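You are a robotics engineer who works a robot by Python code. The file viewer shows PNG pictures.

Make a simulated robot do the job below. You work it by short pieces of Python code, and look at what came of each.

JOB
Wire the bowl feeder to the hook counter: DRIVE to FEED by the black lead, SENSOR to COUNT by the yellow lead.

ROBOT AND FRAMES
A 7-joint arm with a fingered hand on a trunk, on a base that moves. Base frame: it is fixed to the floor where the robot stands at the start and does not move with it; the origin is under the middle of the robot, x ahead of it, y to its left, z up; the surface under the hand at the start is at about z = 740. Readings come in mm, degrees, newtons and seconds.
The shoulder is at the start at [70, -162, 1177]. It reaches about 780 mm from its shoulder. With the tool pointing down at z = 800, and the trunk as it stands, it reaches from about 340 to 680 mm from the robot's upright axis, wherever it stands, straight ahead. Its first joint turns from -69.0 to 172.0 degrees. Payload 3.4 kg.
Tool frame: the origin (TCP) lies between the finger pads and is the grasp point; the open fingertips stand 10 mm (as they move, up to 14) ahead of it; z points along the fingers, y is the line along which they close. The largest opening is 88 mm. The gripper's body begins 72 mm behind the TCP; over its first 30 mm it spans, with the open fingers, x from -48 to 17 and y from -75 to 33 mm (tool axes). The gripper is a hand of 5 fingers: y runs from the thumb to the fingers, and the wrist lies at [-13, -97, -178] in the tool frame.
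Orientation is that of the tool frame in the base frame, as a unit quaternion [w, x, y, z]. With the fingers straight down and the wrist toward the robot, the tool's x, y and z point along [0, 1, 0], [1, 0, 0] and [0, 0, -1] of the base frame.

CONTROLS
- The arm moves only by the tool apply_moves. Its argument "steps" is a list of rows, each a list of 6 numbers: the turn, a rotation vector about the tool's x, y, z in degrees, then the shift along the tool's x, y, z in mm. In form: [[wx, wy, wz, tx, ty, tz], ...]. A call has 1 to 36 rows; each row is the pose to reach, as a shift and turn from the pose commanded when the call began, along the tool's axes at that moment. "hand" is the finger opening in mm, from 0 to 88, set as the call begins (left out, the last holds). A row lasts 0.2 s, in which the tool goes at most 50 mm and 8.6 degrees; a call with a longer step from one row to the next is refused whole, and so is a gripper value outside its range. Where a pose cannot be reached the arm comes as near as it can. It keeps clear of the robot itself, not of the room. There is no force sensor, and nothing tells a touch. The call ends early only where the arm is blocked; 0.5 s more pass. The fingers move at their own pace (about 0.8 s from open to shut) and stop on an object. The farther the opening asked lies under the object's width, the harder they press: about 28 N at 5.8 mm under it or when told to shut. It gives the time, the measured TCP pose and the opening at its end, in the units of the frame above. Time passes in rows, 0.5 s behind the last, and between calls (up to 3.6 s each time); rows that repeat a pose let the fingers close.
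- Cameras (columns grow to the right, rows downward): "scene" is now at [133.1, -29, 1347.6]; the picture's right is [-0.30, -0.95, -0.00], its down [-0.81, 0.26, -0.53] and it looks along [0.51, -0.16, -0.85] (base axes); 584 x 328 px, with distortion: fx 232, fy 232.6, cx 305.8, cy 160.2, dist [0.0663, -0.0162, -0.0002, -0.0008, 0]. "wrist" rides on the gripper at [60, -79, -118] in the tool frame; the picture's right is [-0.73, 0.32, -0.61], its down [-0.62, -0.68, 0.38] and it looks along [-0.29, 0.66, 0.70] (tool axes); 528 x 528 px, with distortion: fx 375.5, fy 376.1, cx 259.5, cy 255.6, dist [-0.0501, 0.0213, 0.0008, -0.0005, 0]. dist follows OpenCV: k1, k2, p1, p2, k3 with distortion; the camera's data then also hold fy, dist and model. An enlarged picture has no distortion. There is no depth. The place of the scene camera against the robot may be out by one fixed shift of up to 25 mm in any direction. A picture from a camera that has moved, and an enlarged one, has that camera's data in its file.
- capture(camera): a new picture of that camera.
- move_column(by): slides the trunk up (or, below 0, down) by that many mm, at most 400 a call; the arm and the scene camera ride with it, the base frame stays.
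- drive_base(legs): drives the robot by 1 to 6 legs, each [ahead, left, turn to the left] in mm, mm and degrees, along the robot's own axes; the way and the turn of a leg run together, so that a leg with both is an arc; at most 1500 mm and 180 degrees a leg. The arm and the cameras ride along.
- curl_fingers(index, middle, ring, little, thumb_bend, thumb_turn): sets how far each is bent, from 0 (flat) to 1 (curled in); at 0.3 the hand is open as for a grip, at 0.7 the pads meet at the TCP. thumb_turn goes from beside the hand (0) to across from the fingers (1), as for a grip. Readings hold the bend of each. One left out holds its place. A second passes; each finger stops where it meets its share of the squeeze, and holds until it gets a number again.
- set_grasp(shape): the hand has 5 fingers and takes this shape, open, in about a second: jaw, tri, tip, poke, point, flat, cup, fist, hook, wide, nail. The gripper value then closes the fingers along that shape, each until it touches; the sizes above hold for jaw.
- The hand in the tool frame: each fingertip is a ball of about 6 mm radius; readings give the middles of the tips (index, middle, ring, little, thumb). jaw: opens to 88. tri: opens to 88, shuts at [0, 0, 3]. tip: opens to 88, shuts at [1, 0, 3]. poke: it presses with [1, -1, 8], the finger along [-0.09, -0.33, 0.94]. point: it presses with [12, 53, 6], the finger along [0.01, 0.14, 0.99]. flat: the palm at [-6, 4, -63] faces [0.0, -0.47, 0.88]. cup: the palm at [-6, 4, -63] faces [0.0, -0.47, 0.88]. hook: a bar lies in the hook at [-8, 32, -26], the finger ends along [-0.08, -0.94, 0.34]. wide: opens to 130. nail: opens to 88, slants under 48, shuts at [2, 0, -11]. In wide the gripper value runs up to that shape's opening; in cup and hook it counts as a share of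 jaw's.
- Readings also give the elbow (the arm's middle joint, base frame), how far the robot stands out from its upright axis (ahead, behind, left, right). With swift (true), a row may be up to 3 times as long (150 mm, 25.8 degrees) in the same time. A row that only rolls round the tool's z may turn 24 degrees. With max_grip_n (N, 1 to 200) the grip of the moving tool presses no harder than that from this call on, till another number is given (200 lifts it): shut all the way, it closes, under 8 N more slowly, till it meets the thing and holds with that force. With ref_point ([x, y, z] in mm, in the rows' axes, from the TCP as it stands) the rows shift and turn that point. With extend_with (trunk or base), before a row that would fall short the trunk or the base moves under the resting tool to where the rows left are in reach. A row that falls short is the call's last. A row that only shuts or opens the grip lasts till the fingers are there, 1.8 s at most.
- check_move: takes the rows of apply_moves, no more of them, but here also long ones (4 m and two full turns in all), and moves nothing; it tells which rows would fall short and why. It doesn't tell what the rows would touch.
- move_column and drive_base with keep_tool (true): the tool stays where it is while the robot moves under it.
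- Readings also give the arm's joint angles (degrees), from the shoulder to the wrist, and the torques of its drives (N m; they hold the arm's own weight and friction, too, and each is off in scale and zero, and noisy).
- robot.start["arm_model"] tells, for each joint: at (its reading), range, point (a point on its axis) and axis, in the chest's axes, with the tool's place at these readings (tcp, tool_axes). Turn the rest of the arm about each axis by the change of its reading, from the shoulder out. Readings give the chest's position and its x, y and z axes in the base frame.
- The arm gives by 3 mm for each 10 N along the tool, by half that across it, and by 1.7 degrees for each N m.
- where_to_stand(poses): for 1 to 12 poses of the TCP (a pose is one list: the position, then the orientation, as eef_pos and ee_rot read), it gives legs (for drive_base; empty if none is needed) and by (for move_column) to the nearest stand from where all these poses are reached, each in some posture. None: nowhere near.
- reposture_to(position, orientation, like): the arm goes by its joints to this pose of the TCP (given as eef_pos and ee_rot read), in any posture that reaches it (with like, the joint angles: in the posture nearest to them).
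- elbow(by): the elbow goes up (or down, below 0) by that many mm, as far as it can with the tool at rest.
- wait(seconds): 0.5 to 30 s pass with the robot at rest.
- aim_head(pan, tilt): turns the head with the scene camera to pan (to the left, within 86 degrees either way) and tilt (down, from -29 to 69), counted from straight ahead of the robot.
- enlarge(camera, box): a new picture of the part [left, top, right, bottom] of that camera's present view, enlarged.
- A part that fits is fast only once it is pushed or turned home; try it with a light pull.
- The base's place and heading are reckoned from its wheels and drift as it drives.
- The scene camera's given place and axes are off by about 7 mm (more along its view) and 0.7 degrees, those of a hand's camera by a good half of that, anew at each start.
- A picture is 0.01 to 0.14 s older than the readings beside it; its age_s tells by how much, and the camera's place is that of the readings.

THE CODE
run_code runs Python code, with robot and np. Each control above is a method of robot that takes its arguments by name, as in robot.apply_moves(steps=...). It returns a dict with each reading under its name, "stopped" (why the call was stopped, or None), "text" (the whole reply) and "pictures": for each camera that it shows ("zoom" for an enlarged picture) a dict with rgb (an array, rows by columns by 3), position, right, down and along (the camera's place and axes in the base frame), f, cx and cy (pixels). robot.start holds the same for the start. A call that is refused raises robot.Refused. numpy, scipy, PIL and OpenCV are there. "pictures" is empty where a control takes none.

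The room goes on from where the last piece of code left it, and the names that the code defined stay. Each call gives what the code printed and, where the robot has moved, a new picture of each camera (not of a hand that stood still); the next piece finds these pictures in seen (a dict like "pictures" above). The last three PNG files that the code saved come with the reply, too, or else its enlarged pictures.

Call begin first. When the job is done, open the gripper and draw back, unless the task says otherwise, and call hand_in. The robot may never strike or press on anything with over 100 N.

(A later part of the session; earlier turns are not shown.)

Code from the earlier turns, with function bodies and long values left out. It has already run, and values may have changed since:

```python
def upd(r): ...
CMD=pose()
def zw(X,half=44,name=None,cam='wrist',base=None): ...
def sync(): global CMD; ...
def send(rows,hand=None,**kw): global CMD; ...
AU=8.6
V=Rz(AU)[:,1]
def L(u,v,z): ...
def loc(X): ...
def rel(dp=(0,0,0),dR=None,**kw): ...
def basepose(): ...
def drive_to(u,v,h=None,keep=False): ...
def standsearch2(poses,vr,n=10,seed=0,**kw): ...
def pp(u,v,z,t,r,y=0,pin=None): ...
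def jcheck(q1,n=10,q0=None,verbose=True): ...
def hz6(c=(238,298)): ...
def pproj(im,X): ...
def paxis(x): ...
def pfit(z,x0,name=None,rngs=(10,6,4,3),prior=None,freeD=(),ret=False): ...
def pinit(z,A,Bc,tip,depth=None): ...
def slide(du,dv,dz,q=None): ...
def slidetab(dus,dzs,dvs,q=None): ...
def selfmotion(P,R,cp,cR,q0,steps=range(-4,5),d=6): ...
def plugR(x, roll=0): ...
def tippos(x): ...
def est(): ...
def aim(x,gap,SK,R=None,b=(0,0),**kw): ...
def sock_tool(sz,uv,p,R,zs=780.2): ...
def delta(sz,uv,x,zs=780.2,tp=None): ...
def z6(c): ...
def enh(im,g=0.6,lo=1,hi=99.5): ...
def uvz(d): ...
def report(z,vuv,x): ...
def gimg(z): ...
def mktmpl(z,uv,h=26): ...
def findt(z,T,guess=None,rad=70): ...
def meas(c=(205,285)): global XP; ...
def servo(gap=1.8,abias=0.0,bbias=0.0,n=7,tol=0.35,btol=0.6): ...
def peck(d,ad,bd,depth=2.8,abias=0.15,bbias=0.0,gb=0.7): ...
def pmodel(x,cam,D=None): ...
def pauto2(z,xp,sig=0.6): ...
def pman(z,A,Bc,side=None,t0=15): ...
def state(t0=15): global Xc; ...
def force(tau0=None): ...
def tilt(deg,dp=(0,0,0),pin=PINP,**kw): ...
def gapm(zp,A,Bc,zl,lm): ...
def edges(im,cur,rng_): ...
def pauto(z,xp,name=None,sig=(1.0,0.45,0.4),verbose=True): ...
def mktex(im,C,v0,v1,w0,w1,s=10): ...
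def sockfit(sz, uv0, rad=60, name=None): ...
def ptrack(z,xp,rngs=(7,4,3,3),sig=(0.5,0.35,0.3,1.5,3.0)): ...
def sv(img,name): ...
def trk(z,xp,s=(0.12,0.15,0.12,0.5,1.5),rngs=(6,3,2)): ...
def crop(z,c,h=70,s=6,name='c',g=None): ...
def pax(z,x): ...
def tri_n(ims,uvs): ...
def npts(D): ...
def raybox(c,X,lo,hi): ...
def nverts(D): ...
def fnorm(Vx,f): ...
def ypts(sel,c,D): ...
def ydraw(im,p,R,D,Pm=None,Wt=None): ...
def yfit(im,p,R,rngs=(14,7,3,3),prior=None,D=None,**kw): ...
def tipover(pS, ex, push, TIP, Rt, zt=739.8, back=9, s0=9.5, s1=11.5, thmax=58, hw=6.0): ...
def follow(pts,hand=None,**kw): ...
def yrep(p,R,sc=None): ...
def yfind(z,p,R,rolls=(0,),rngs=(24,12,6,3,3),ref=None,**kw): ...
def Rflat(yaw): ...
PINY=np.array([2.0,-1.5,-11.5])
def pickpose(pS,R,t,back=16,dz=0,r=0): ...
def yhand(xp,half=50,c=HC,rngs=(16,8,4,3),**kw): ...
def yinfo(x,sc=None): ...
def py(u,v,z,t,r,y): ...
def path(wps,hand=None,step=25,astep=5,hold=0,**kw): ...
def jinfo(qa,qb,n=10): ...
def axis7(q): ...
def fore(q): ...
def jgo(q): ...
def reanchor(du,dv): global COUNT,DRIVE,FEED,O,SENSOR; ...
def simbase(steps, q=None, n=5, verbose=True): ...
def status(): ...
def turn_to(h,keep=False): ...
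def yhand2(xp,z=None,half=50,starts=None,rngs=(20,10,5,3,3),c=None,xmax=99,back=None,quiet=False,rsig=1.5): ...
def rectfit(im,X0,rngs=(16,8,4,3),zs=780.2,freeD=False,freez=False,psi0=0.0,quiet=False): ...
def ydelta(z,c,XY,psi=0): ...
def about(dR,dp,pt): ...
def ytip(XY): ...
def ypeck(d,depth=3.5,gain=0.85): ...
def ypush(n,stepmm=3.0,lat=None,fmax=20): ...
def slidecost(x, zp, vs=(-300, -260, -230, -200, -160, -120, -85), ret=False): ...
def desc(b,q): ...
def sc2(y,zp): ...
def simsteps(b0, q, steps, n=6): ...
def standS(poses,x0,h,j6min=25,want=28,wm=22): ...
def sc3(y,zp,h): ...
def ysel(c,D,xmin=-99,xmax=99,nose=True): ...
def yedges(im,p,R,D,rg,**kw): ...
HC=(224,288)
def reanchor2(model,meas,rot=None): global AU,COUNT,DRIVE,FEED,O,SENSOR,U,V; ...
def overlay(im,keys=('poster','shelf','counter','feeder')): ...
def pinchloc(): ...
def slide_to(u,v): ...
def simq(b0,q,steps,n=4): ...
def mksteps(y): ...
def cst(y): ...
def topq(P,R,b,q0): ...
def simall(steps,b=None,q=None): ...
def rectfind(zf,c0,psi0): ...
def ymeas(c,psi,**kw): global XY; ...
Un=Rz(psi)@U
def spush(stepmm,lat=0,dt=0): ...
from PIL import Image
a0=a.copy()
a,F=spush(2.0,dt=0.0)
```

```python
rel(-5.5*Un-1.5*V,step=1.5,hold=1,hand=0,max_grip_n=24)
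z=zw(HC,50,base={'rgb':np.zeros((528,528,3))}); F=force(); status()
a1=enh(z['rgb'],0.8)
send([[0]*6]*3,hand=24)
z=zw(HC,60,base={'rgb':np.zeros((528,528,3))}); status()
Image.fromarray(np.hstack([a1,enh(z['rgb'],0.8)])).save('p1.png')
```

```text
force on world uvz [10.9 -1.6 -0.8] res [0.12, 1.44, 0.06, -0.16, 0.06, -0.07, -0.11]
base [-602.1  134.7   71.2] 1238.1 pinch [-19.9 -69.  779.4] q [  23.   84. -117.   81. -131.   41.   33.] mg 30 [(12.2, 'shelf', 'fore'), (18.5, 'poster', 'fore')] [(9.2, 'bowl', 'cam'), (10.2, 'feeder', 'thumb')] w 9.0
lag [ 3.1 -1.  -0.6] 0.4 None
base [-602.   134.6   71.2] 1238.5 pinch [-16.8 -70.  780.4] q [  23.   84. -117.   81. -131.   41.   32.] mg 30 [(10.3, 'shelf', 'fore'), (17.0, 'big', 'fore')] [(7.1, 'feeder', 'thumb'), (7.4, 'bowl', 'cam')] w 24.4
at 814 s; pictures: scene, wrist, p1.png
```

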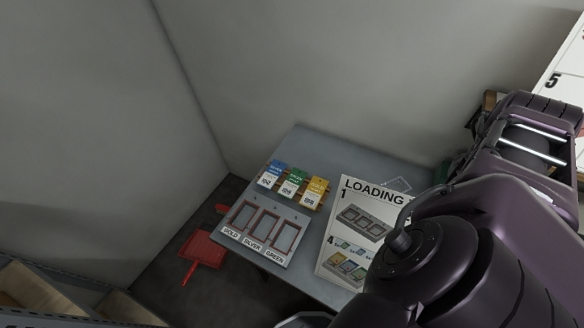

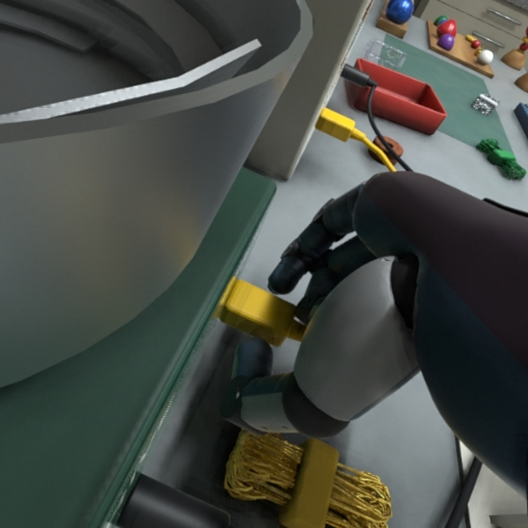

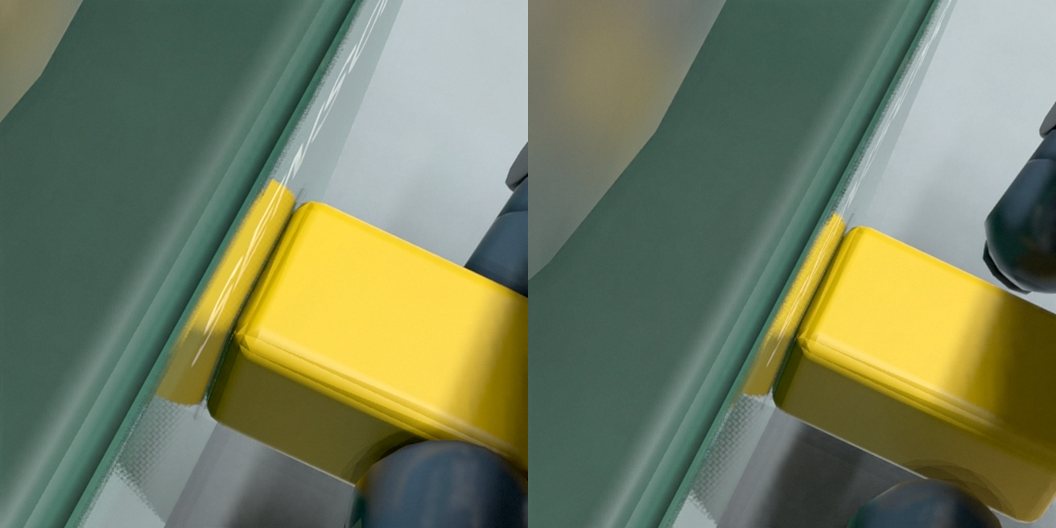

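```python
print(loc(CMD[0]+CMD[1]@PINY))
plan=[('a',py(-25,-70,785,23,-3.6,0)),('a',py(-33,-70.5,796,21,-3,0)),('a',py(-47,-72,802,17,-2,0)),('a',py(-48,-74,805,15.5,-1.5,0)),('k',(-10,0,0,0)),('a',py(-53,-80,822,13,0,0)),('k',(0,0,0,-20)),('k',(-31,0,0,0)),('a',py(-64,-88,860,5,1,13)),('a',py(-74,-94,895,-1,2,26))]
simall(plan)
```

```text
[-19.8 -68.6 781.1]
a [-602.  135.   71. 1238.] [-25. -70. 785.] e0.000 mg30 [  23.   85. -117.   83. -133.   42.   34.] [(10.0, 'feeder', 'thumb'), (10.8, 'bowl', 'cam'), (11.8, 'shelf', 'fore')]
a [-602.  135.   71. 1238.] [-33. -70. 796.] e0.000 mg30 [  24.   88. -116.   87. -133.   42.   31.] [(13.9, 'shelf', 'fore'), (15.3, 'poster', 'fore'), (16.9, 'feeder', 'thumb')]
a [-602.  135.   71. 1238.] [-47. -72. 802.] e0.000 mg30 [  24.   91. -116.   90. -130.   40.   27.] [(13.7, 'poster', 'fore'), (14.4, 'shelf', 'fore'), (20.0, 'big', 'fore')]
a [-602.  135.   71. 1238.] [-48. -74. 805.] e0.000 mg30 [  24.   92. -116.   90. -128.   39.   24.] [(13.3, 'shelf', 'fore'), (14.2, 'poster', 'fore'), (19.1, 'big', 'fore')]
k [-612.  135.   71. 1238.] [-48. -74. 805.] e0.000 mg30 [  24.   91. -116.   88. -126.   38.   21.] [(14.0, 'shelf', 'fore'), (14.4, 'poster', 'fore'), (19.7, 'big', 'fore')]
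a [-612.  135.   71. 1238.] [-53. -80. 822.] e0.000 mg31 [  24.   96. -115.   91. -123.   35.   16.] [(12.7, 'shelf', 'fore'), (15.4, 'poster', 'fore'), (19.4, 'big', 'fore')]
k [-612.  135.   71. 1218.] [-53. -80. 822.] e0.000 mg31 [  25.  100. -114.   94. -123.   37.   13.] [(12.8, 'shelf', 'fore'), (17.8, 'poster', 'fore'), (19.5, 'big', 'fore')]
k [-643.  135.   71. 1218.] [-53. -80. 822.] e0.000 mg33 [  25.   98. -112.   86. -114.   35.    3.] [(13.3, 'poster', 'fore'), (14.7, 'shelf', 'fore'), (22.1, 'big', 'fore')]
a [-643.  135.   71. 1218.] [-64. -88. 860.] e0.000 mg34 [  23.  107. -111.   93. -117.   31.  -12.] [(13.8, 'poster', 'fore'), (16.7, 'shelf', 'fore'), (25.8, 'big', 'fore')]
a [-643.  135.   71. 1218.] [-74. -94. 895.] e0.000 mg32 [  20.  114. -110.   99. -123.   27.  -24.] [(16.0, 'shelf', 'fore'), (17.8, 'poster', 'wrist'), (23.1, 'gusset', 'flange')]
at 814 s; pictures: none, as the robot has not moved
```

```python
path([py(-25,-70,785,23,-3.6,0),py(-33,-70.5,796,21,-3,0)],step=4,astep=1,hold=1); status()
z=zw(L(-10,-69.4,780.2),70); Image.fromarray(enh(z['rgb'],0.8)).save('p1.png')
```

```text
base [-602.1  134.5   71.2] 1238.5 pinch [-31.8 -71.8 795.1] q [  24.   88. -116.   87. -133.   42.   32.] mg 31 [(13.9, 'shelf', 'fore'), (16.1, 'poster', 'fore')] [(22.5, 'feeder', 'thumb'), (23.0, 'bowl', 'cam')] w 24.0
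at 816 s; pictures: scene, wrist, p1.png
```

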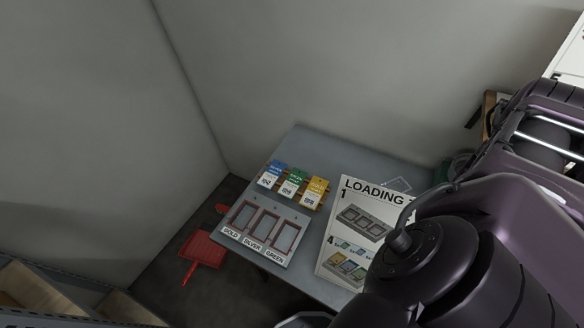

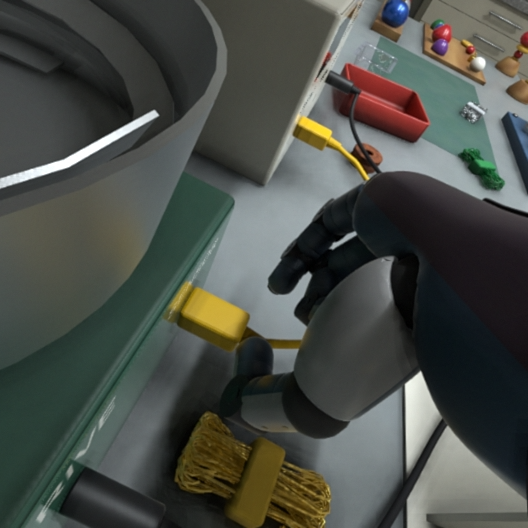

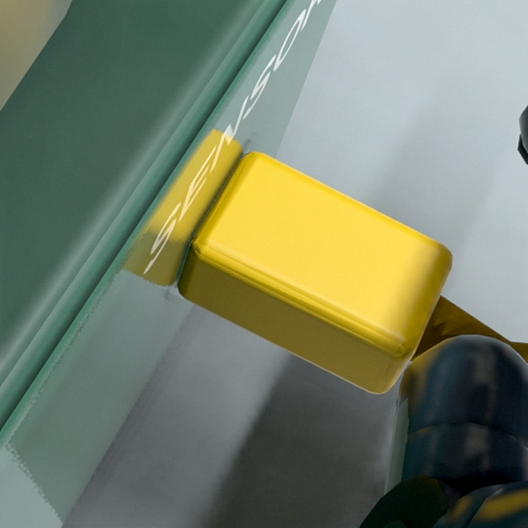

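```python
path([py(-47,-72,802,17,-2,0),py(-48,-74,805,15.5,-1.5,0)],step=4,astep=1,hold=1); status()
ims=[]
for v_,h_ in [(0,60),(-69.4,60),(-250.4,30),(-370.7,24)]:
    z=zw(L(-8,v_,780.2),h_); ims.append(enh(z['rgb'],0.8))
Image.fromarray(np.vstack([np.hstack(ims[:2]),np.hstack(ims[2:])])).save('p1.png')
```

```text
base [-602.   134.6   71.2] 1238.5 pinch [-45.7 -75.4 805.1] q [  24.   92. -116.   90. -128.   39.   24.] mg 32 [(11.8, 'shelf', 'fore'), (17.6, 'big', 'fore')] [(29.4, 'bowl', 'cam'), (36.2, 'feeder', 'thumb')] w 24.0
at 818 s; pictures: scene, wrist, p1.png
```

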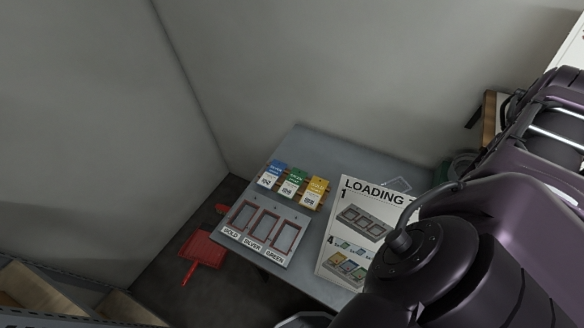

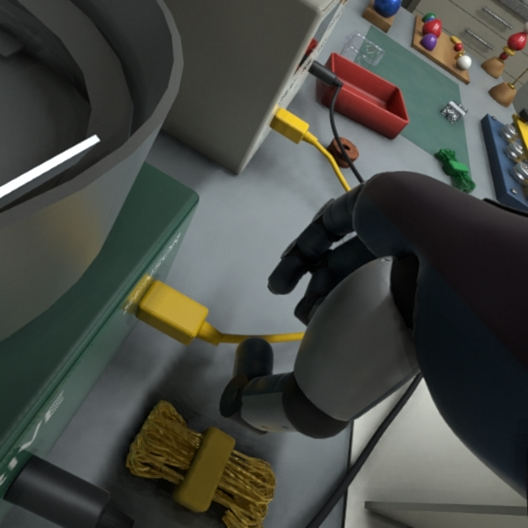

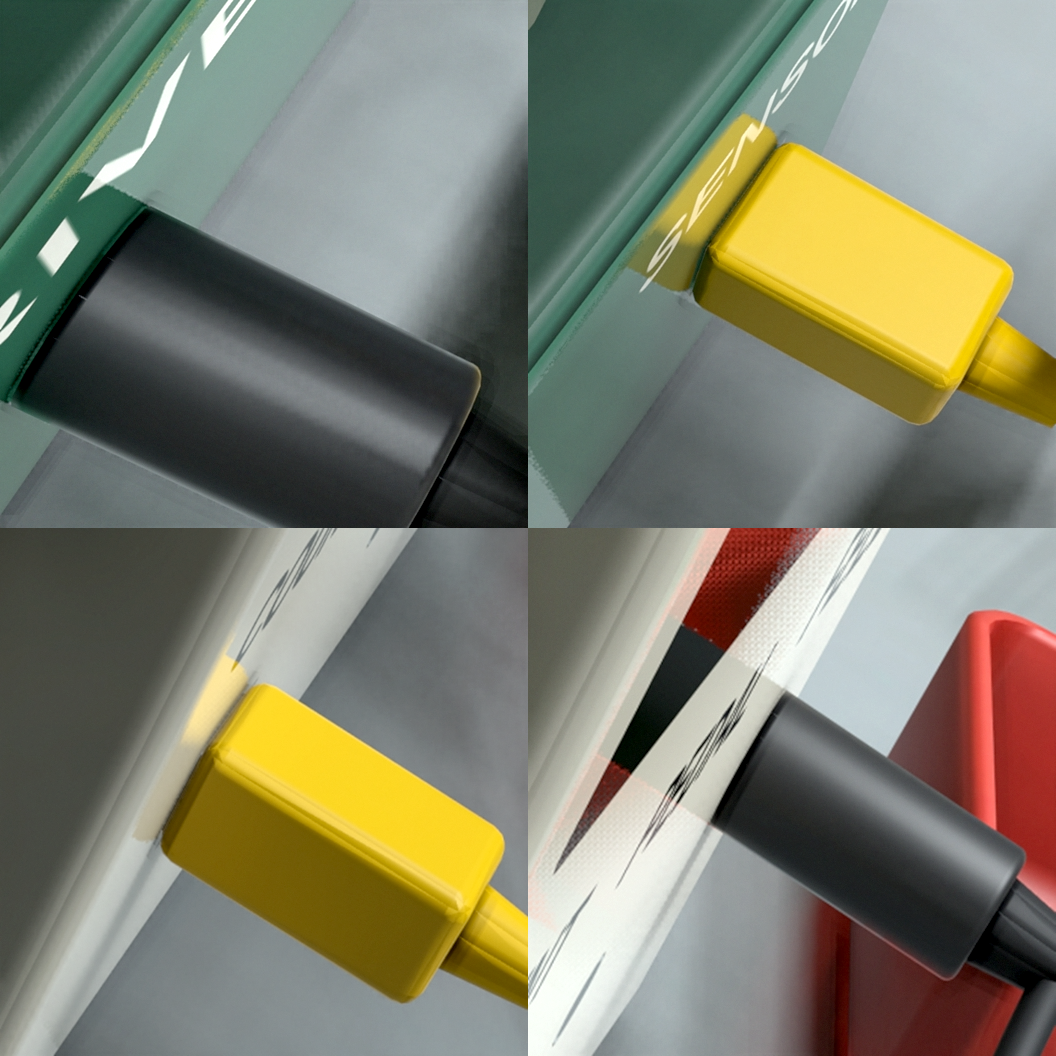

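```python
path([py(-49.5,-73.5,805,15.5,-1.5,0)],step=3,hold=1); status()
drive_to(-612,135,keep=True); status()
simall([('a',py(-54,-80,822,13,0,0)),('k',(0,0,0,-20)),('k',(-31,0,0,0)),('a',py(-64,-88,860,5,1,13)),('a',py(-74,-94,895,-1,2,26))])
```

```text
base [-602.1  134.5   71.2] 1238.5 pinch [-48.9 -75.5 804.3] q [  23.   92. -116.   90. -129.   39.   24.] mg 31 [(13.8, 'shelf', 'fore'), (15.8, 'poster', 'fore')] [(30.3, 'bowl', 'cam'), (33.6, 'gusset', 'flange')] w 24.0
base [-609.7  136.1   71.2] tcp [-46.2 -77.2 791.6] [23.4, 91.6, -115.3, 88.1, -126.4, 37.7, 21.4]
base [-609.7  136.1   71.2] 1238.5 pinch [-47.3 -75.4 803.2] q [  23.   92. -115.   88. -126.   38.   21.] mg 32 [(15.2, 'poster', 'fore'), (15.6, 'shelf', 'fore')] [(28.3, 'bowl', 'cam'), (35.3, 'gusset', 'flange')] w 24.0
a [-610.  136.   71. 1238.] [-54. -80. 822.] e0.000 mg31 [  23.   96. -115.   91. -125.   35.   17.] [(12.9, 'shelf', 'fore'), (16.5, 'poster', 'fore'), (19.3, 'big', 'fore')]
k [-610.  136.   71. 1218.] [-54. -80. 822.] e0.000 mg32 [  24.  100. -114.   95. -124.   37.   15.] [(13.0, 'shelf', 'fore'), (17.4, 'poster', 'fore'), (19.5, 'big', 'fore')]
k [-641.  136.   71. 1218.] [-54. -80. 822.] e0.000 mg33 [  24.   98. -112.   87. -115.   35.    4.] [(12.9, 'poster', 'fore'), (14.8, 'shelf', 'fore'), (22.0, 'big', 'fore')]
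a [-641.  136.   71. 1218.] [-64. -88. 860.] e0.000 mg35 [  22.  107. -111.   94. -118.   31.  -11.] [(13.6, 'poster', 'fore'), (16.5, 'shelf', 'fore'), (25.6, 'big', 'fore')]
a [-641.  136.   71. 1218.] [-74. -94. 895.] e0.000 mg32 [  19.  114. -109.  100. -124.   27.  -22.] [(16.0, 'shelf', 'fore'), (17.8, 'poster', 'wrist'), (23.1, 'gusset', 'flange')]
at 819 s; pictures: scene, wrist
```

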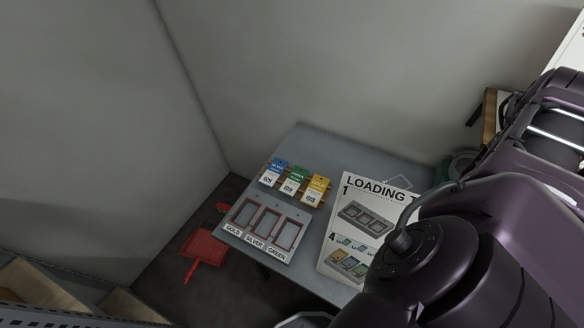

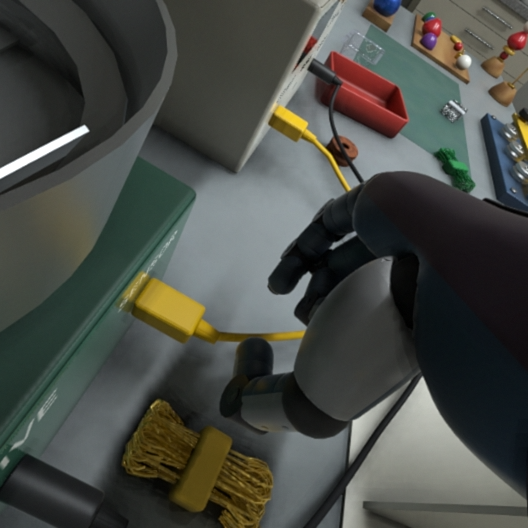

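```python
path([py(-55,-79.5,822,13,0,0)],step=4,astep=1,hold=1); status()
upd(robot.move_column(by=-20,keep_tool=True)); sync(); status()
```

```text
base [-610.9  134.7   71.2] 1238.8 pinch [-57.4 -79.1 820.9] q [  23.   96. -115.   93. -127.   36.   19.] mg 32 [(13.4, 'poster', 'fore'), (17.2, 'shelf', 'fore')] [(22.1, 'poster', 'wrist'), (28.8, 'gusset', 'flange')] w 24.0
base [-611.6  135.6   71.2] 1217.1 pinch [-56.6 -80.  822. ] q [  25.  100. -114.   96. -126.   38.   17.] mg 33 [(12.9, 'poster', 'fore'), (18.0, 'shelf', 'fore')] [(22.7, 'poster', 'wrist'), (29.7, 'gusset', 'flange')] w 24.0
at 822 s; pictures: scene, wrist
```

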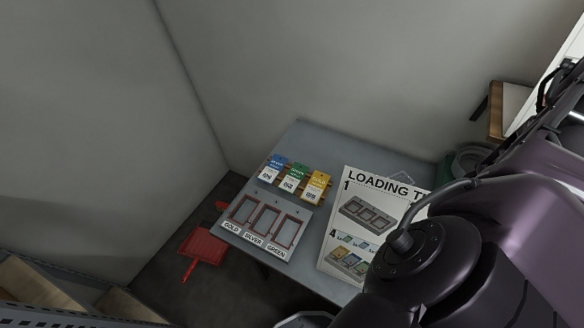

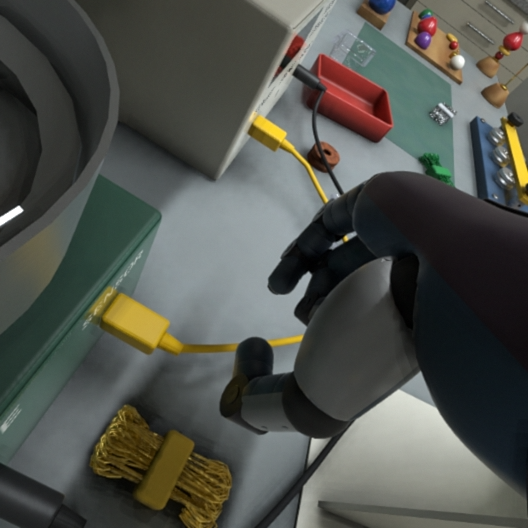

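```python
path([py(-52,-80,822,13,0,0)],step=3,hold=1); status()
simall([('k',(-15,0,0,0)),('k',(-15,0,0,0)),('a',py(-63,-88,860,5,1,13)),('a',py(-73.5,-94,895,-1,2,26))])
drive_to(-627,135,keep=True); status()
```

```text
base [-611.5  135.7   71.2] 1217.2 pinch [-54.3 -80.  821.4] q [  25.  100. -114.   95. -124.   37.   14.] mg 33 [(14.5, 'shelf', 'fore'), (16.7, 'poster', 'fore')] [(26.4, 'poster', 'wrist'), (32.9, 'gusset', 'flange')] w 24.0
k [-627.  136.   71. 1217.] [-54. -80. 824.] e0.000 mg33 [  25.  100. -113.   91. -120.   36.    9.] [(14.5, 'shelf', 'fore'), (15.2, 'poster', 'fore'), (21.7, 'big', 'fore')]
k [-642.  136.   71. 1217.] [-54. -80. 824.] e0.000 mg34 [  25.   99. -112.   87. -115.   35.    3.] [(13.0, 'poster', 'fore'), (17.9, 'shelf', 'fore'), (26.2, 'big', 'fore')]
a [-642.  136.   71. 1217.] [-63. -88. 860.] e0.000 mg34 [  22.  107. -111.   94. -117.   31.  -12.] [(14.0, 'poster', 'fore'), (15.7, 'shelf', 'fore'), (24.8, 'big', 'fore')]
a [-642.  136.   71. 1217.] [-74. -94. 895.] e0.000 mg32 [  19.  114. -110.   99. -123.   27.  -23.] [(15.2, 'shelf', 'fore'), (18.6, 'poster', 'wrist'), (23.7, 'gusset', 'flange')]
base [-627.7  135.6   71.2] tcp [-52.6 -81.6 809.7] [24.4, 99.6, -112.7, 91.0, -119.4, 36.1, 8.4]
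base [-627.7  135.6   71.2] 1218.0 pinch [-53.2 -80.2 821.4] q [  24.  100. -113.   91. -119.   36.    8.] mg 34 [(15.1, 'poster', 'fore'), (17.3, 'shelf', 'fore')] [(27.6, 'poster', 'wrist'), (34.0, 'gusset', 'flange')] w 24.0
at 824 s; pictures: scene, wrist
```

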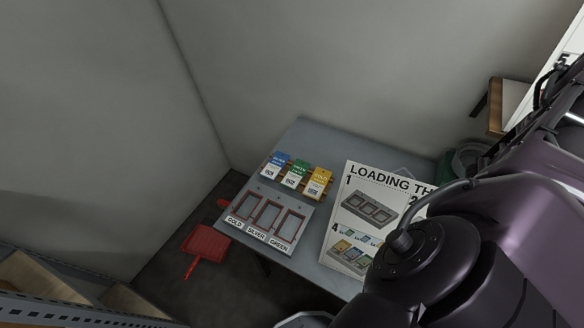

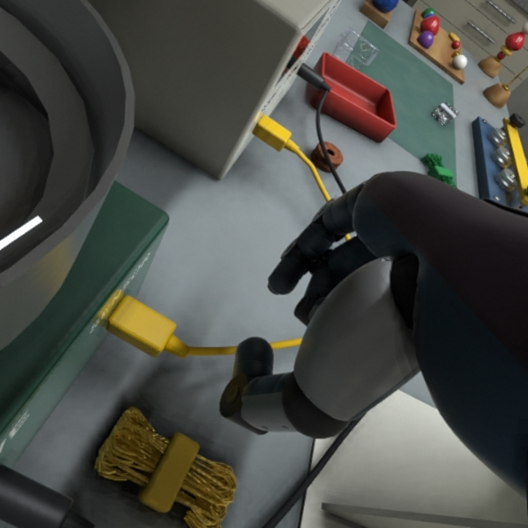

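```python
drive_to(-642,135,keep=True); status()
simall([('a',py(-62.5,-88,860,5,1,13)),('a',py(-73.5,-94,895,-1,2,26))])
path([py(-62.5,-88,860,5,1,13)],step=5,astep=1.5,hold=1); status()
```

```text
base [-641.1  135.5   71.2] tcp [-52.4 -83.4 809.6] [24.3, 98.8, -111.8, 87.3, -115.0, 35.4, 3.4]
base [-641.1  135.5   71.2] 1217.8 pinch [-53.  -81.9 821.3] q [  24.   99. -112.   87. -115.   35.    3.] mg 35 [(13.2, 'poster', 'fore'), (20.1, 'shelf', 'fore')] [(27.9, 'poster', 'wrist'), (34.3, 'gusset', 'flange')] w 24.0
a [-641.  135.   71. 1218.] [-63. -88. 860.] e0.000 mg35 [  22.  107. -110.   94. -118.   31.  -12.] [(14.7, 'poster', 'fore'), (15.2, 'shelf', 'fore'), (24.4, 'big', 'fore')]
a [-641.  135.   71. 1218.] [-74. -94. 895.] e0.000 mg32 [  19.  114. -109.  100. -123.   27.  -23.] [(14.9, 'shelf', 'fore'), (19.0, 'poster', 'wrist'), (23.8, 'gusset', 'flange')]
base [-642.6  134.6   71.2] 1217.3 pinch [-63.8 -87.1 861.3] q [  22.  108. -109.   95. -118.   32.  -11.] mg 38 [(16.9, 'shelf', 'fore'), (17.5, 'poster', 'fore')] [(16.5, 'shelf', 'wrist'), (18.1, 'poster', 'wrist')] w 24.0
at 828 s; pictures: scene, wrist
```

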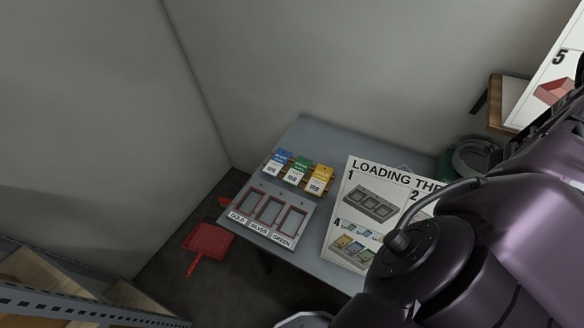

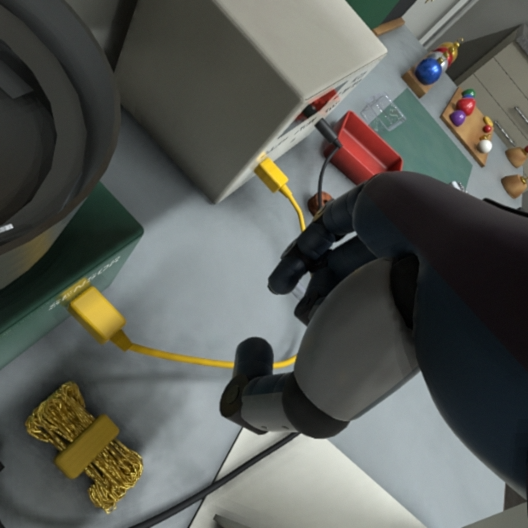

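```python
path([py(-74,-94,895,-1,2,26)],step=5,astep=1.5,hold=1); status()
slidetab([-4,-2,0,2,4],[0],[0,-30,-60,-90,-120,-150,-180,-220])
```

```text
lag [-2.3  1.7 -0.9] 0.4 None
base [-642.8  134.6   71.2] 1217.3 pinch [-76.2 -92.  894.1] q [  19.  115. -109.  101. -126.   28.  -20.] mg 32 [(25.5, 'shelf', 'fore'), (28.0, 'poster', 'fore')] [(20.4, 'gusset', 'flange'), (21.7, 'poster', 'flange')] w 24.0
dz 0 du -4  16g  14p  12p   9p  19p  23s  23s  23s
dz 0 du -2  18g  16p  14p  11p  21p  23s  23s  23s
dz 0 du 0  19g  18p  16p  13p  22p  23s  23s  23s
dz 0 du 2  21g  20p  17p  15p  23s  23s  23s  23s
dz 0 du 4  21s  21s  19p  17p  21s  21s  21s  21s
at 830 s; pictures: scene, wrist
```

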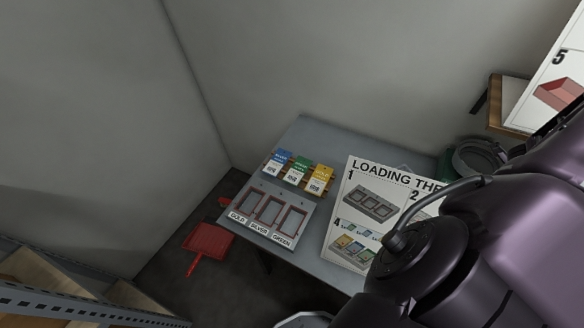

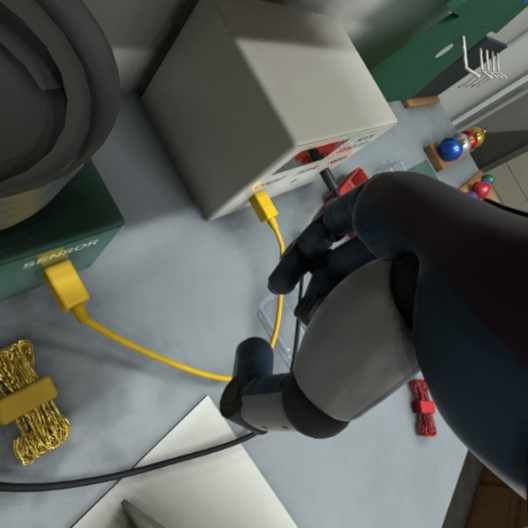

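```python
slide_to(-71.5,-125)
slidetab([-2,0,2],[0],[0,-30,-60,-90,-120,-150,-180])
slide_to(-71.5,-170)
slidetab([-2,0,2],[0],[0,-30,-60,-90,-120,-150,-180])
```

```text
base [-636.2  103.5   71.2] 1218.9 pinch [ -72.  -124.2  894.2] q [  19.  115. -109.  101. -126.   28.  -20.] mg 32 [(20.0, 'shelf', 'fore'), (24.7, 'big', 'fore')] [(20.0, 'shelf', 'wrist'), (23.3, 'poster', 'flange')] w 24.0
dz 0 du -2  21p  18p  16p  22s  22s  22s  22s
dz 0 du 0  20s  20s  18p  20s  20s  20s  20s
dz 0 du 2  18s  18s  18s  18s  18s  18s  18s
base [-636.4   57.8   71.2] 1218.6 pinch [ -69.3 -168.4  894.7] q [  19.  115. -109.  101. -126.   28.  -20.] mg 32 [(18.2, 'shelf', 'fore'), (22.9, 'big', 'fore')] [(17.3, 'shelf', 'wrist'), (22.0, 'big', 'wrist')] w 24.0
dz 0 du -2  19s  19s  19s  19s  19s  19s  19s
dz 0 du 0  17s  17s  17s  17s  17s  17s  17s
dz 0 du 2  15s  15s  15s  15s  15s  15s  15s
at 834 s; pictures: scene, wrist
```

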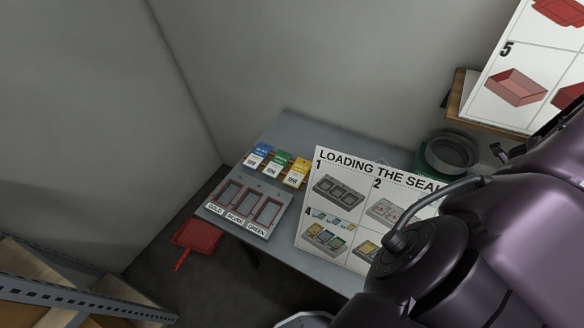

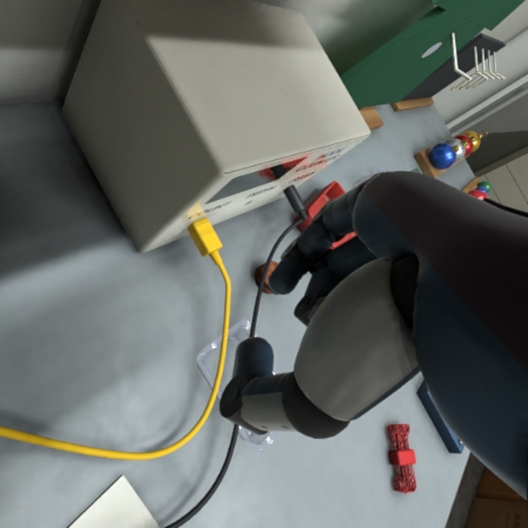

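```python
slide_to(-72,-220)
slidetab([-4,-2,0,2],[0],[0,-30,-60,-90,-120])
slide_to(-75,-270)
slidetab([-20,-10,0],[0],[0,-20,-45,-70])
```

```text
base [-639.3    4.3   71.1] 1217.9 pinch [ -73.8 -222.7  894.5] q [  19.  115. -109.  101. -126.   28.  -20.] mg 32 [(22.0, 'shelf', 'fore'), (26.1, 'poster', 'fore')] [(21.6, 'shelf', 'wrist'), (26.4, 'big', 'wrist')] w 24.0
dz 0 du -4  22s  22s  22s  22s  22s
dz 0 du -2  22s  22s  22s  22s  22s
dz 0 du 0  21s  21s  21s  21s  21s
dz 0 du 2  19s  19s  19s  19s  19s
base [-640.5  -40.2   71.1] 1218.8 pinch [ -76.5 -266.4  894.2] q [  19.  115. -109.  101. -126.   28.  -20.] mg 32 [(24.4, 'shelf', 'fore'), (29.2, 'big', 'fore')] [(23.2, 'shelf', 'cam'), (28.9, 'big', 'wrist')] w 24.0
dz 0 du -20  26s  26s  26s  26s
dz 0 du -10  23s  23s  23s  23s
dz 0 du 0  23s  23s  23s  23s
at 836 s; pictures: scene, wrist
```

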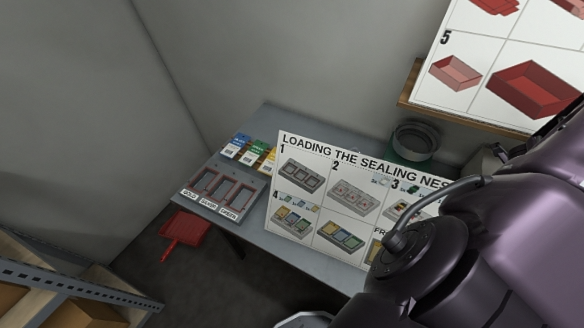

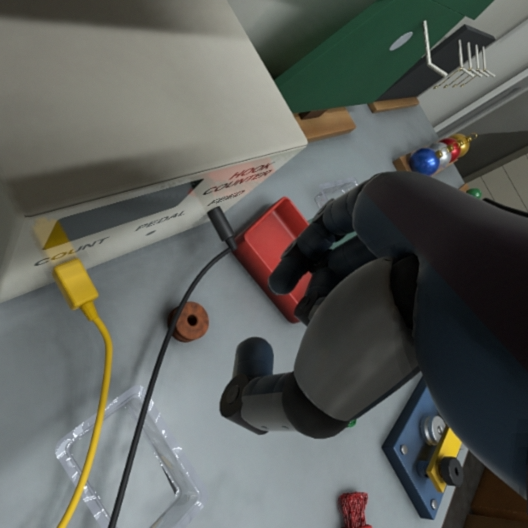

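```python
slide_to(-80,-320)
slidetab([-10,-40,-80,-120,-160,-200,-260,-320],[0],[0,-20,-40])
ims=[]
for v_,h_ in [(-250.4,60),(-370.7,40)]:
    try:
        z=zw(L(-8,v_,785),h_); ims.append(enh(z['rgb'],0.8))
    except Exception as e: print(e)
Image.fromarray(np.hstack(ims)).save('p1.png')
```

```text
base [-645.1  -96.5   71.1] 1217.8 pinch [ -79.7 -323.1  893.5] q [  19.  115. -109.  101. -126.   28.  -20.] mg 32 [(27.9, 'shelf', 'fore'), (32.8, 'big', 'fore')] [(23.7, 'shelf', 'cam'), (31.9, 'big', 'wrist')] w 24.0
dz 0 du -10  24s  24s  24s
dz 0 du -40  39s  39s  39s
dz 0 du -80  70p  70s  70s
dz 0 du -120  68p  87p 107s
dz 0 du -160  78p  96p 115p
dz 0 du -200  99p 114p 118k
dz 0 du -260 135k 123k 112k
dz 0 du -320 139k 127k 117k
at 838 s; pictures: scene, wrist, p1.png
```

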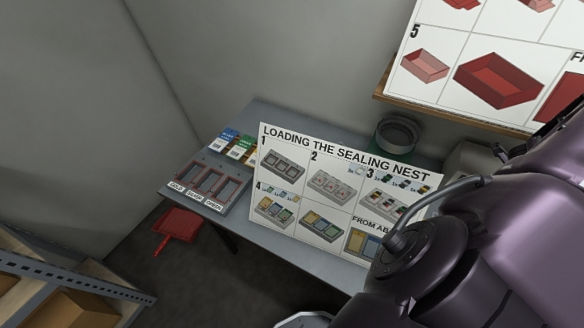

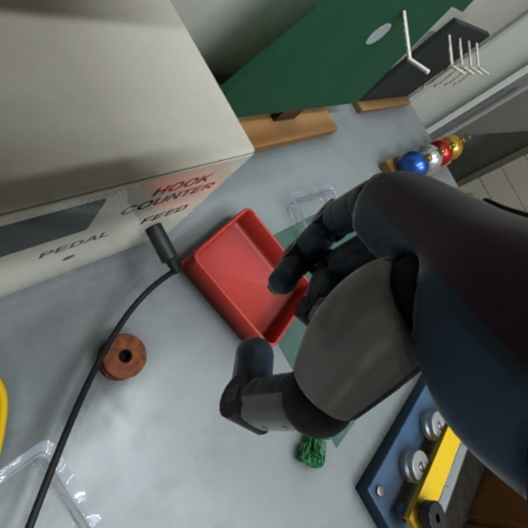

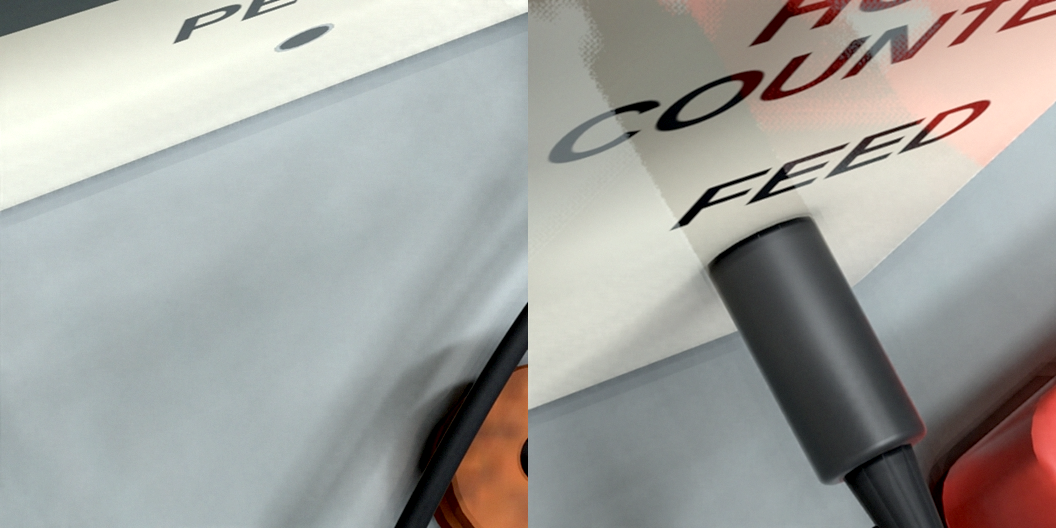

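```python
slide_to(-150,-330)
slide_to(-230,-335)
```

```text
base [-715.2 -102.3   71. ] 1217.4 pinch [-149.9 -330.6  893.3] q [  19.  115. -109.  101. -126.   28.  -20.] mg 32 [(93.8, 'poster', 'fore'), (98.0, 'shelf', 'fore')] [(62.1, 'shelf', 'cam'), (76.3, 'big', 'cam')] w 24.0
base [-796.4 -106.1   70.9] 1218.7 pinch [-231.6 -336.2  894.5] q [  19.  115. -109.  101. -126.   28.  -20.] mg 32 [(137.4, 'poster', 'fore'), (179.5, 'shelf', 'fore')] [(87.8, 'poster', 'cam'), (136.4, 'shelf', 'cam')] w 24.0
at 841 s; pictures: scene, wrist
```

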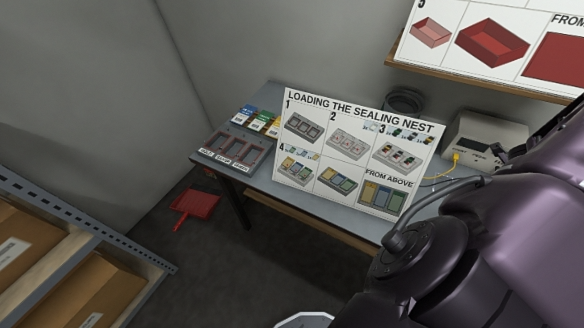

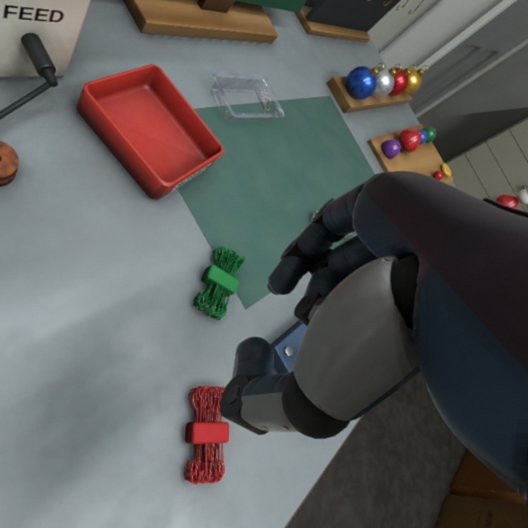

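```python
send([[0]*6]*4,hand=70,max_grip_n=200)
slide_to(-440,-335)
print('start base in table frame',loc(np.array([0,0,0.])), 'AU',AU)
s=robot.start
print({k:(v if k not in('pictures','arm_model','text') else '...') for k,v in s.items()})
Image.fromarray(s['pictures']['scene']['rgb']).resize((1168,656),Image.LANCZOS).save('s0.png')
Image.fromarray(s['pictures']['wrist']['rgb']).save('w0.png')
```

```text
base [-1006.   -105.3    71. ] 1218.2 pinch [-442.3 -333.2  894.9] q [  19.  115. -109.  101. -126.   28.  -20.] mg 32 [(290.8, 'poster', 'fore'), (295.3, 'table', 'fore')] [(150.1, 'knob', 'index'), (153.0, 'table', 'index')] w 70.3
start base in table frame [-588.6 -314.1    0. ] AU 7.306936656599054
{'stopped': None, 'text': '...', 'time': 0.0, 'eef_pos': [416.7, -353.9, 1045.3], 'ee_rot': [-0.001, 0.708, 0.707, 0.001], 'gripper_width': 87.5, 'shape': 'jaw', 'bend': [0.3, 0.3, 0.3, 0.3, 0.3, 0.97], 'fingertips': [[5.3, 50.1, 2.3], [-8.8, 50.3, 2.7], [-22.4, 50.0, 0.0], [-35.0, 47.7, -16.4], [-0.1, -50.0, 1.0]], 'joint angles': [-11.5, 146.8, -26.6, 122.8, 40.3, 1.1, 98.1], 'joint torques': [6.67, 6.47, 4.02, -4.1, 0.02, 0.03, -0.1], 'elbow': [144.8, -339.3, 1420.4], 'trunk travel left (down, up)': [-664.0, 276.0], 'robot x, y, heading': [1.2, 1.7, -0.0], 'stands out': [481.0, 261.0, 261.0, 426.0], 'chest position': [0.2, -2.5, 1176.3], 'chest axes': [[1.0, 0.0, -0.0002], [0.0, 1.0, 0.002], [0.0002, -0.002, 1.0]], 'head pan, tilt': [-17.6, 57.8], 'pictures': '...', 'arm_model': '...'}
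at 845 s; pictures: scene, wrist, s0.png, w0.png
```

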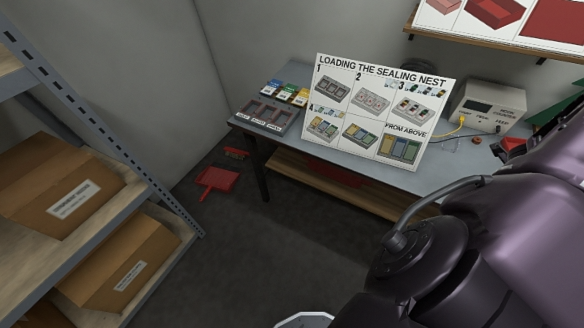

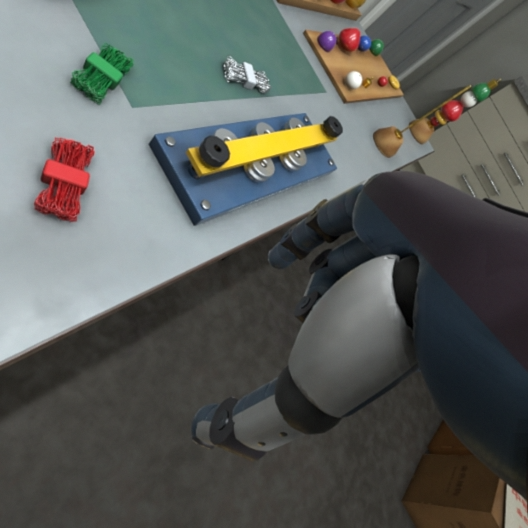

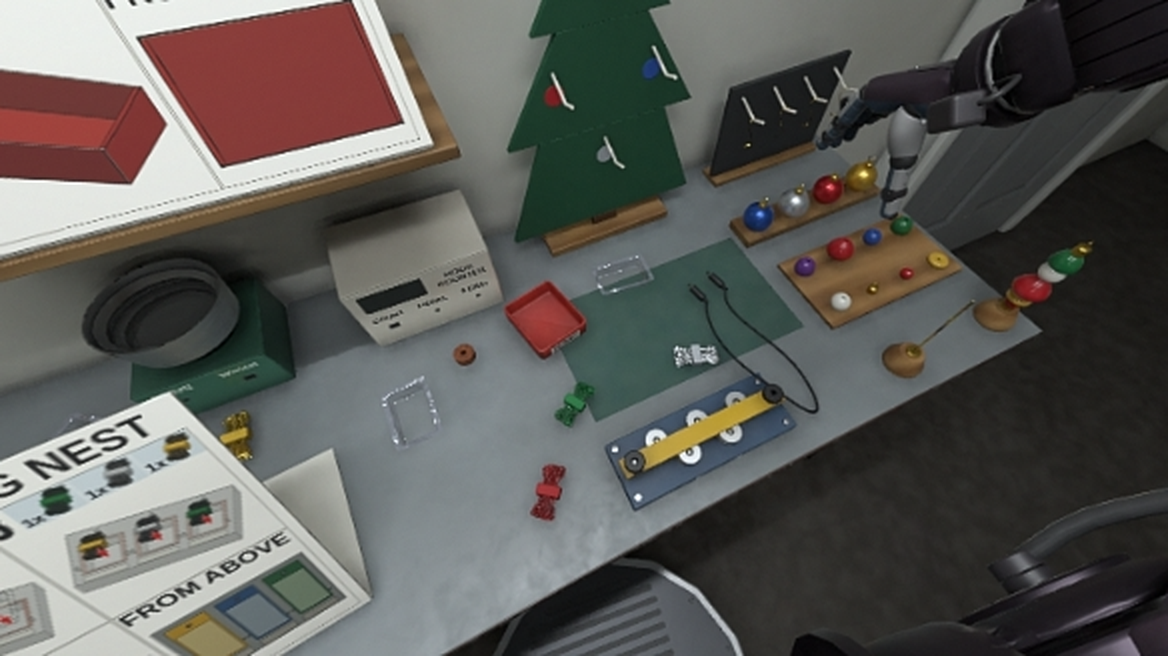

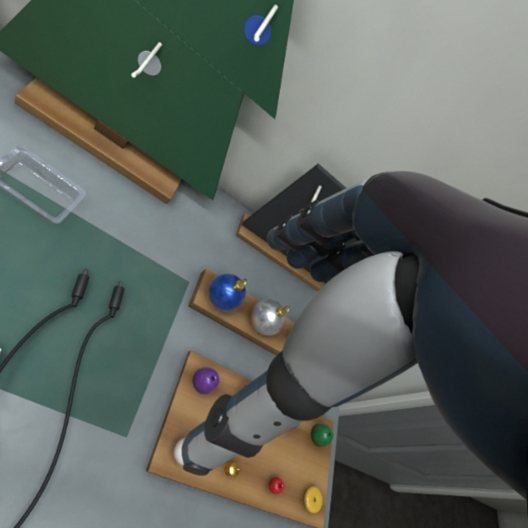

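```python
upd(robot.move_column(by=182)); sync(); status()
turn_to(35); status()
drive_to(-770,-230); status()
upd(robot.aim_head(pan=-25,tilt=50))
r=robot.capture(camera='scene')
Image.fromarray(r['pictures']['scene']['rgb']).resize((1168,656),Image.LANCZOS).save('s1.png')
```

```text
base [-1004.8  -106.2    71. ] 1400.5 pinch [-441.2 -333.4 1075.5] q [  19.  115. -109.  101. -126.   28.  -20.] mg 32 [(380.0, 'poster', 'fore'), (408.9, 'gusset', 'fore')] [(302.0, 'knob', 'index'), (309.6, 'poster', 'cam')] w 70.3
base [-1008.   -107.5    33.5] 1400.6 pinch [-698.  -631.8 1075.5] q [  19.  115. -109.  101. -126.   28.  -20.] mg 32 [(522.2, 'knob', 'fore'), (537.3, 'strt', 'fore')] [(441.3, 'strt', 'thumb'), (442.1, 'table', 'thumb')] w 70.3
base [-770.2 -227.2   33.4] tcp [-465.8 -753.5 1063.9] [18.7, 114.6, -108.8, 101.2, -125.8, 27.7, -19.8]
base [-770.2 -227.2   33.4] 1401.4 pinch [-463.5 -752.8 1075.4] q [  19.  115. -109.  101. -126.   28.  -20.] mg 32 [(433.3, 'tree', 'fore'), (447.4, 'knob', 'fore')] [(320.3, 'strt', 'thumb'), (334.3, 'table', 'thumb')] w 70.3
at 853 s; pictures: scene, wrist, s1.png
```

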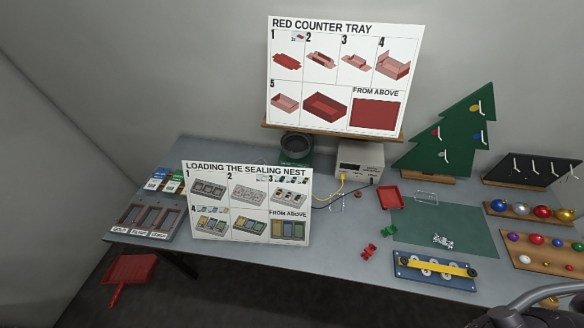

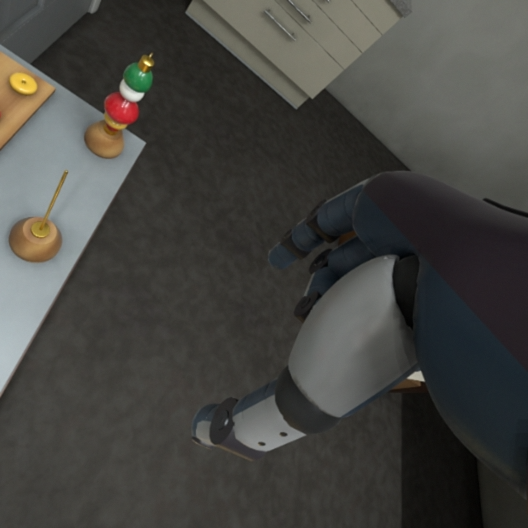

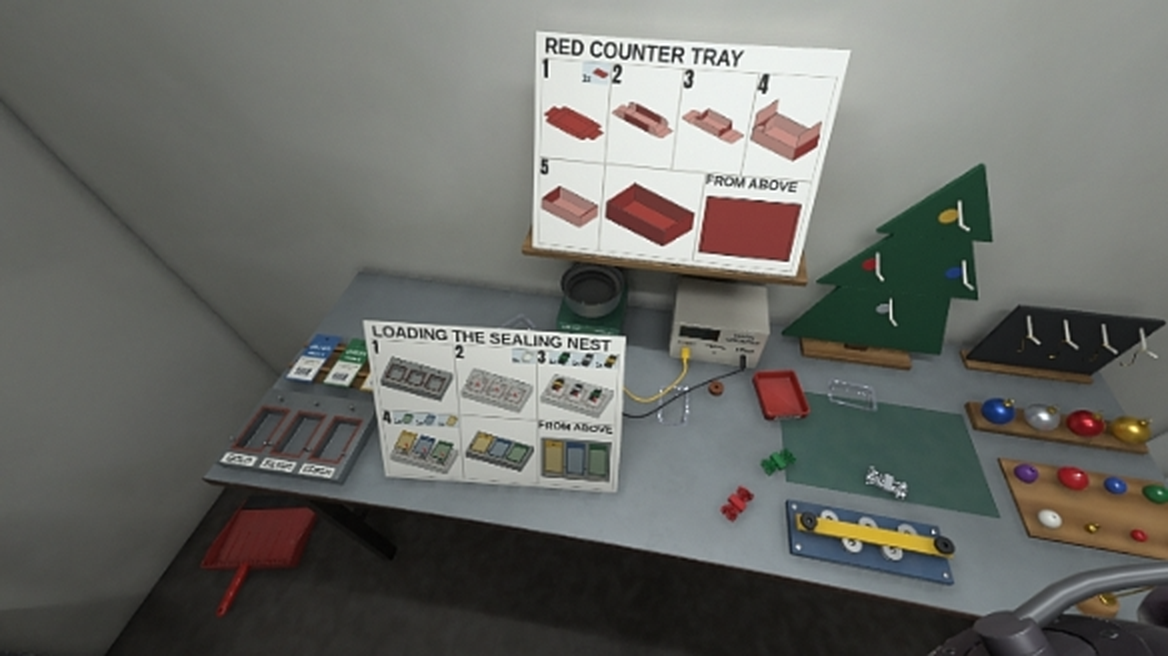

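```python
drive_to(-650,-420); status()
upd(robot.aim_head(pan=-15,tilt=56))
r=robot.capture(camera='scene'); s1=r['pictures']['scene']
Image.fromarray(s1['rgb']).resize((1168,656),Image.LANCZOS).save('s1.png')
```

```text
base [-652.8 -416.2   33.1] tcp [-348.5 -942.3 1066.2] [18.8, 114.8, -108.9, 101.5, -126.1, 27.9, -19.5]
base [-652.8 -416.2   33.1] 1400.5 pinch [-346.2 -941.7 1077.7] q [  19.  115. -109.  102. -126.   28.  -20.] mg 32 [(321.9, 'tree', 'fore'), (460.8, 'wall', 'fore')] [(279.1, 'tree', 'cam'), (329.3, 'table', 'index')] w 70.3
at 856 s; pictures: scene, wrist, s1.png
```

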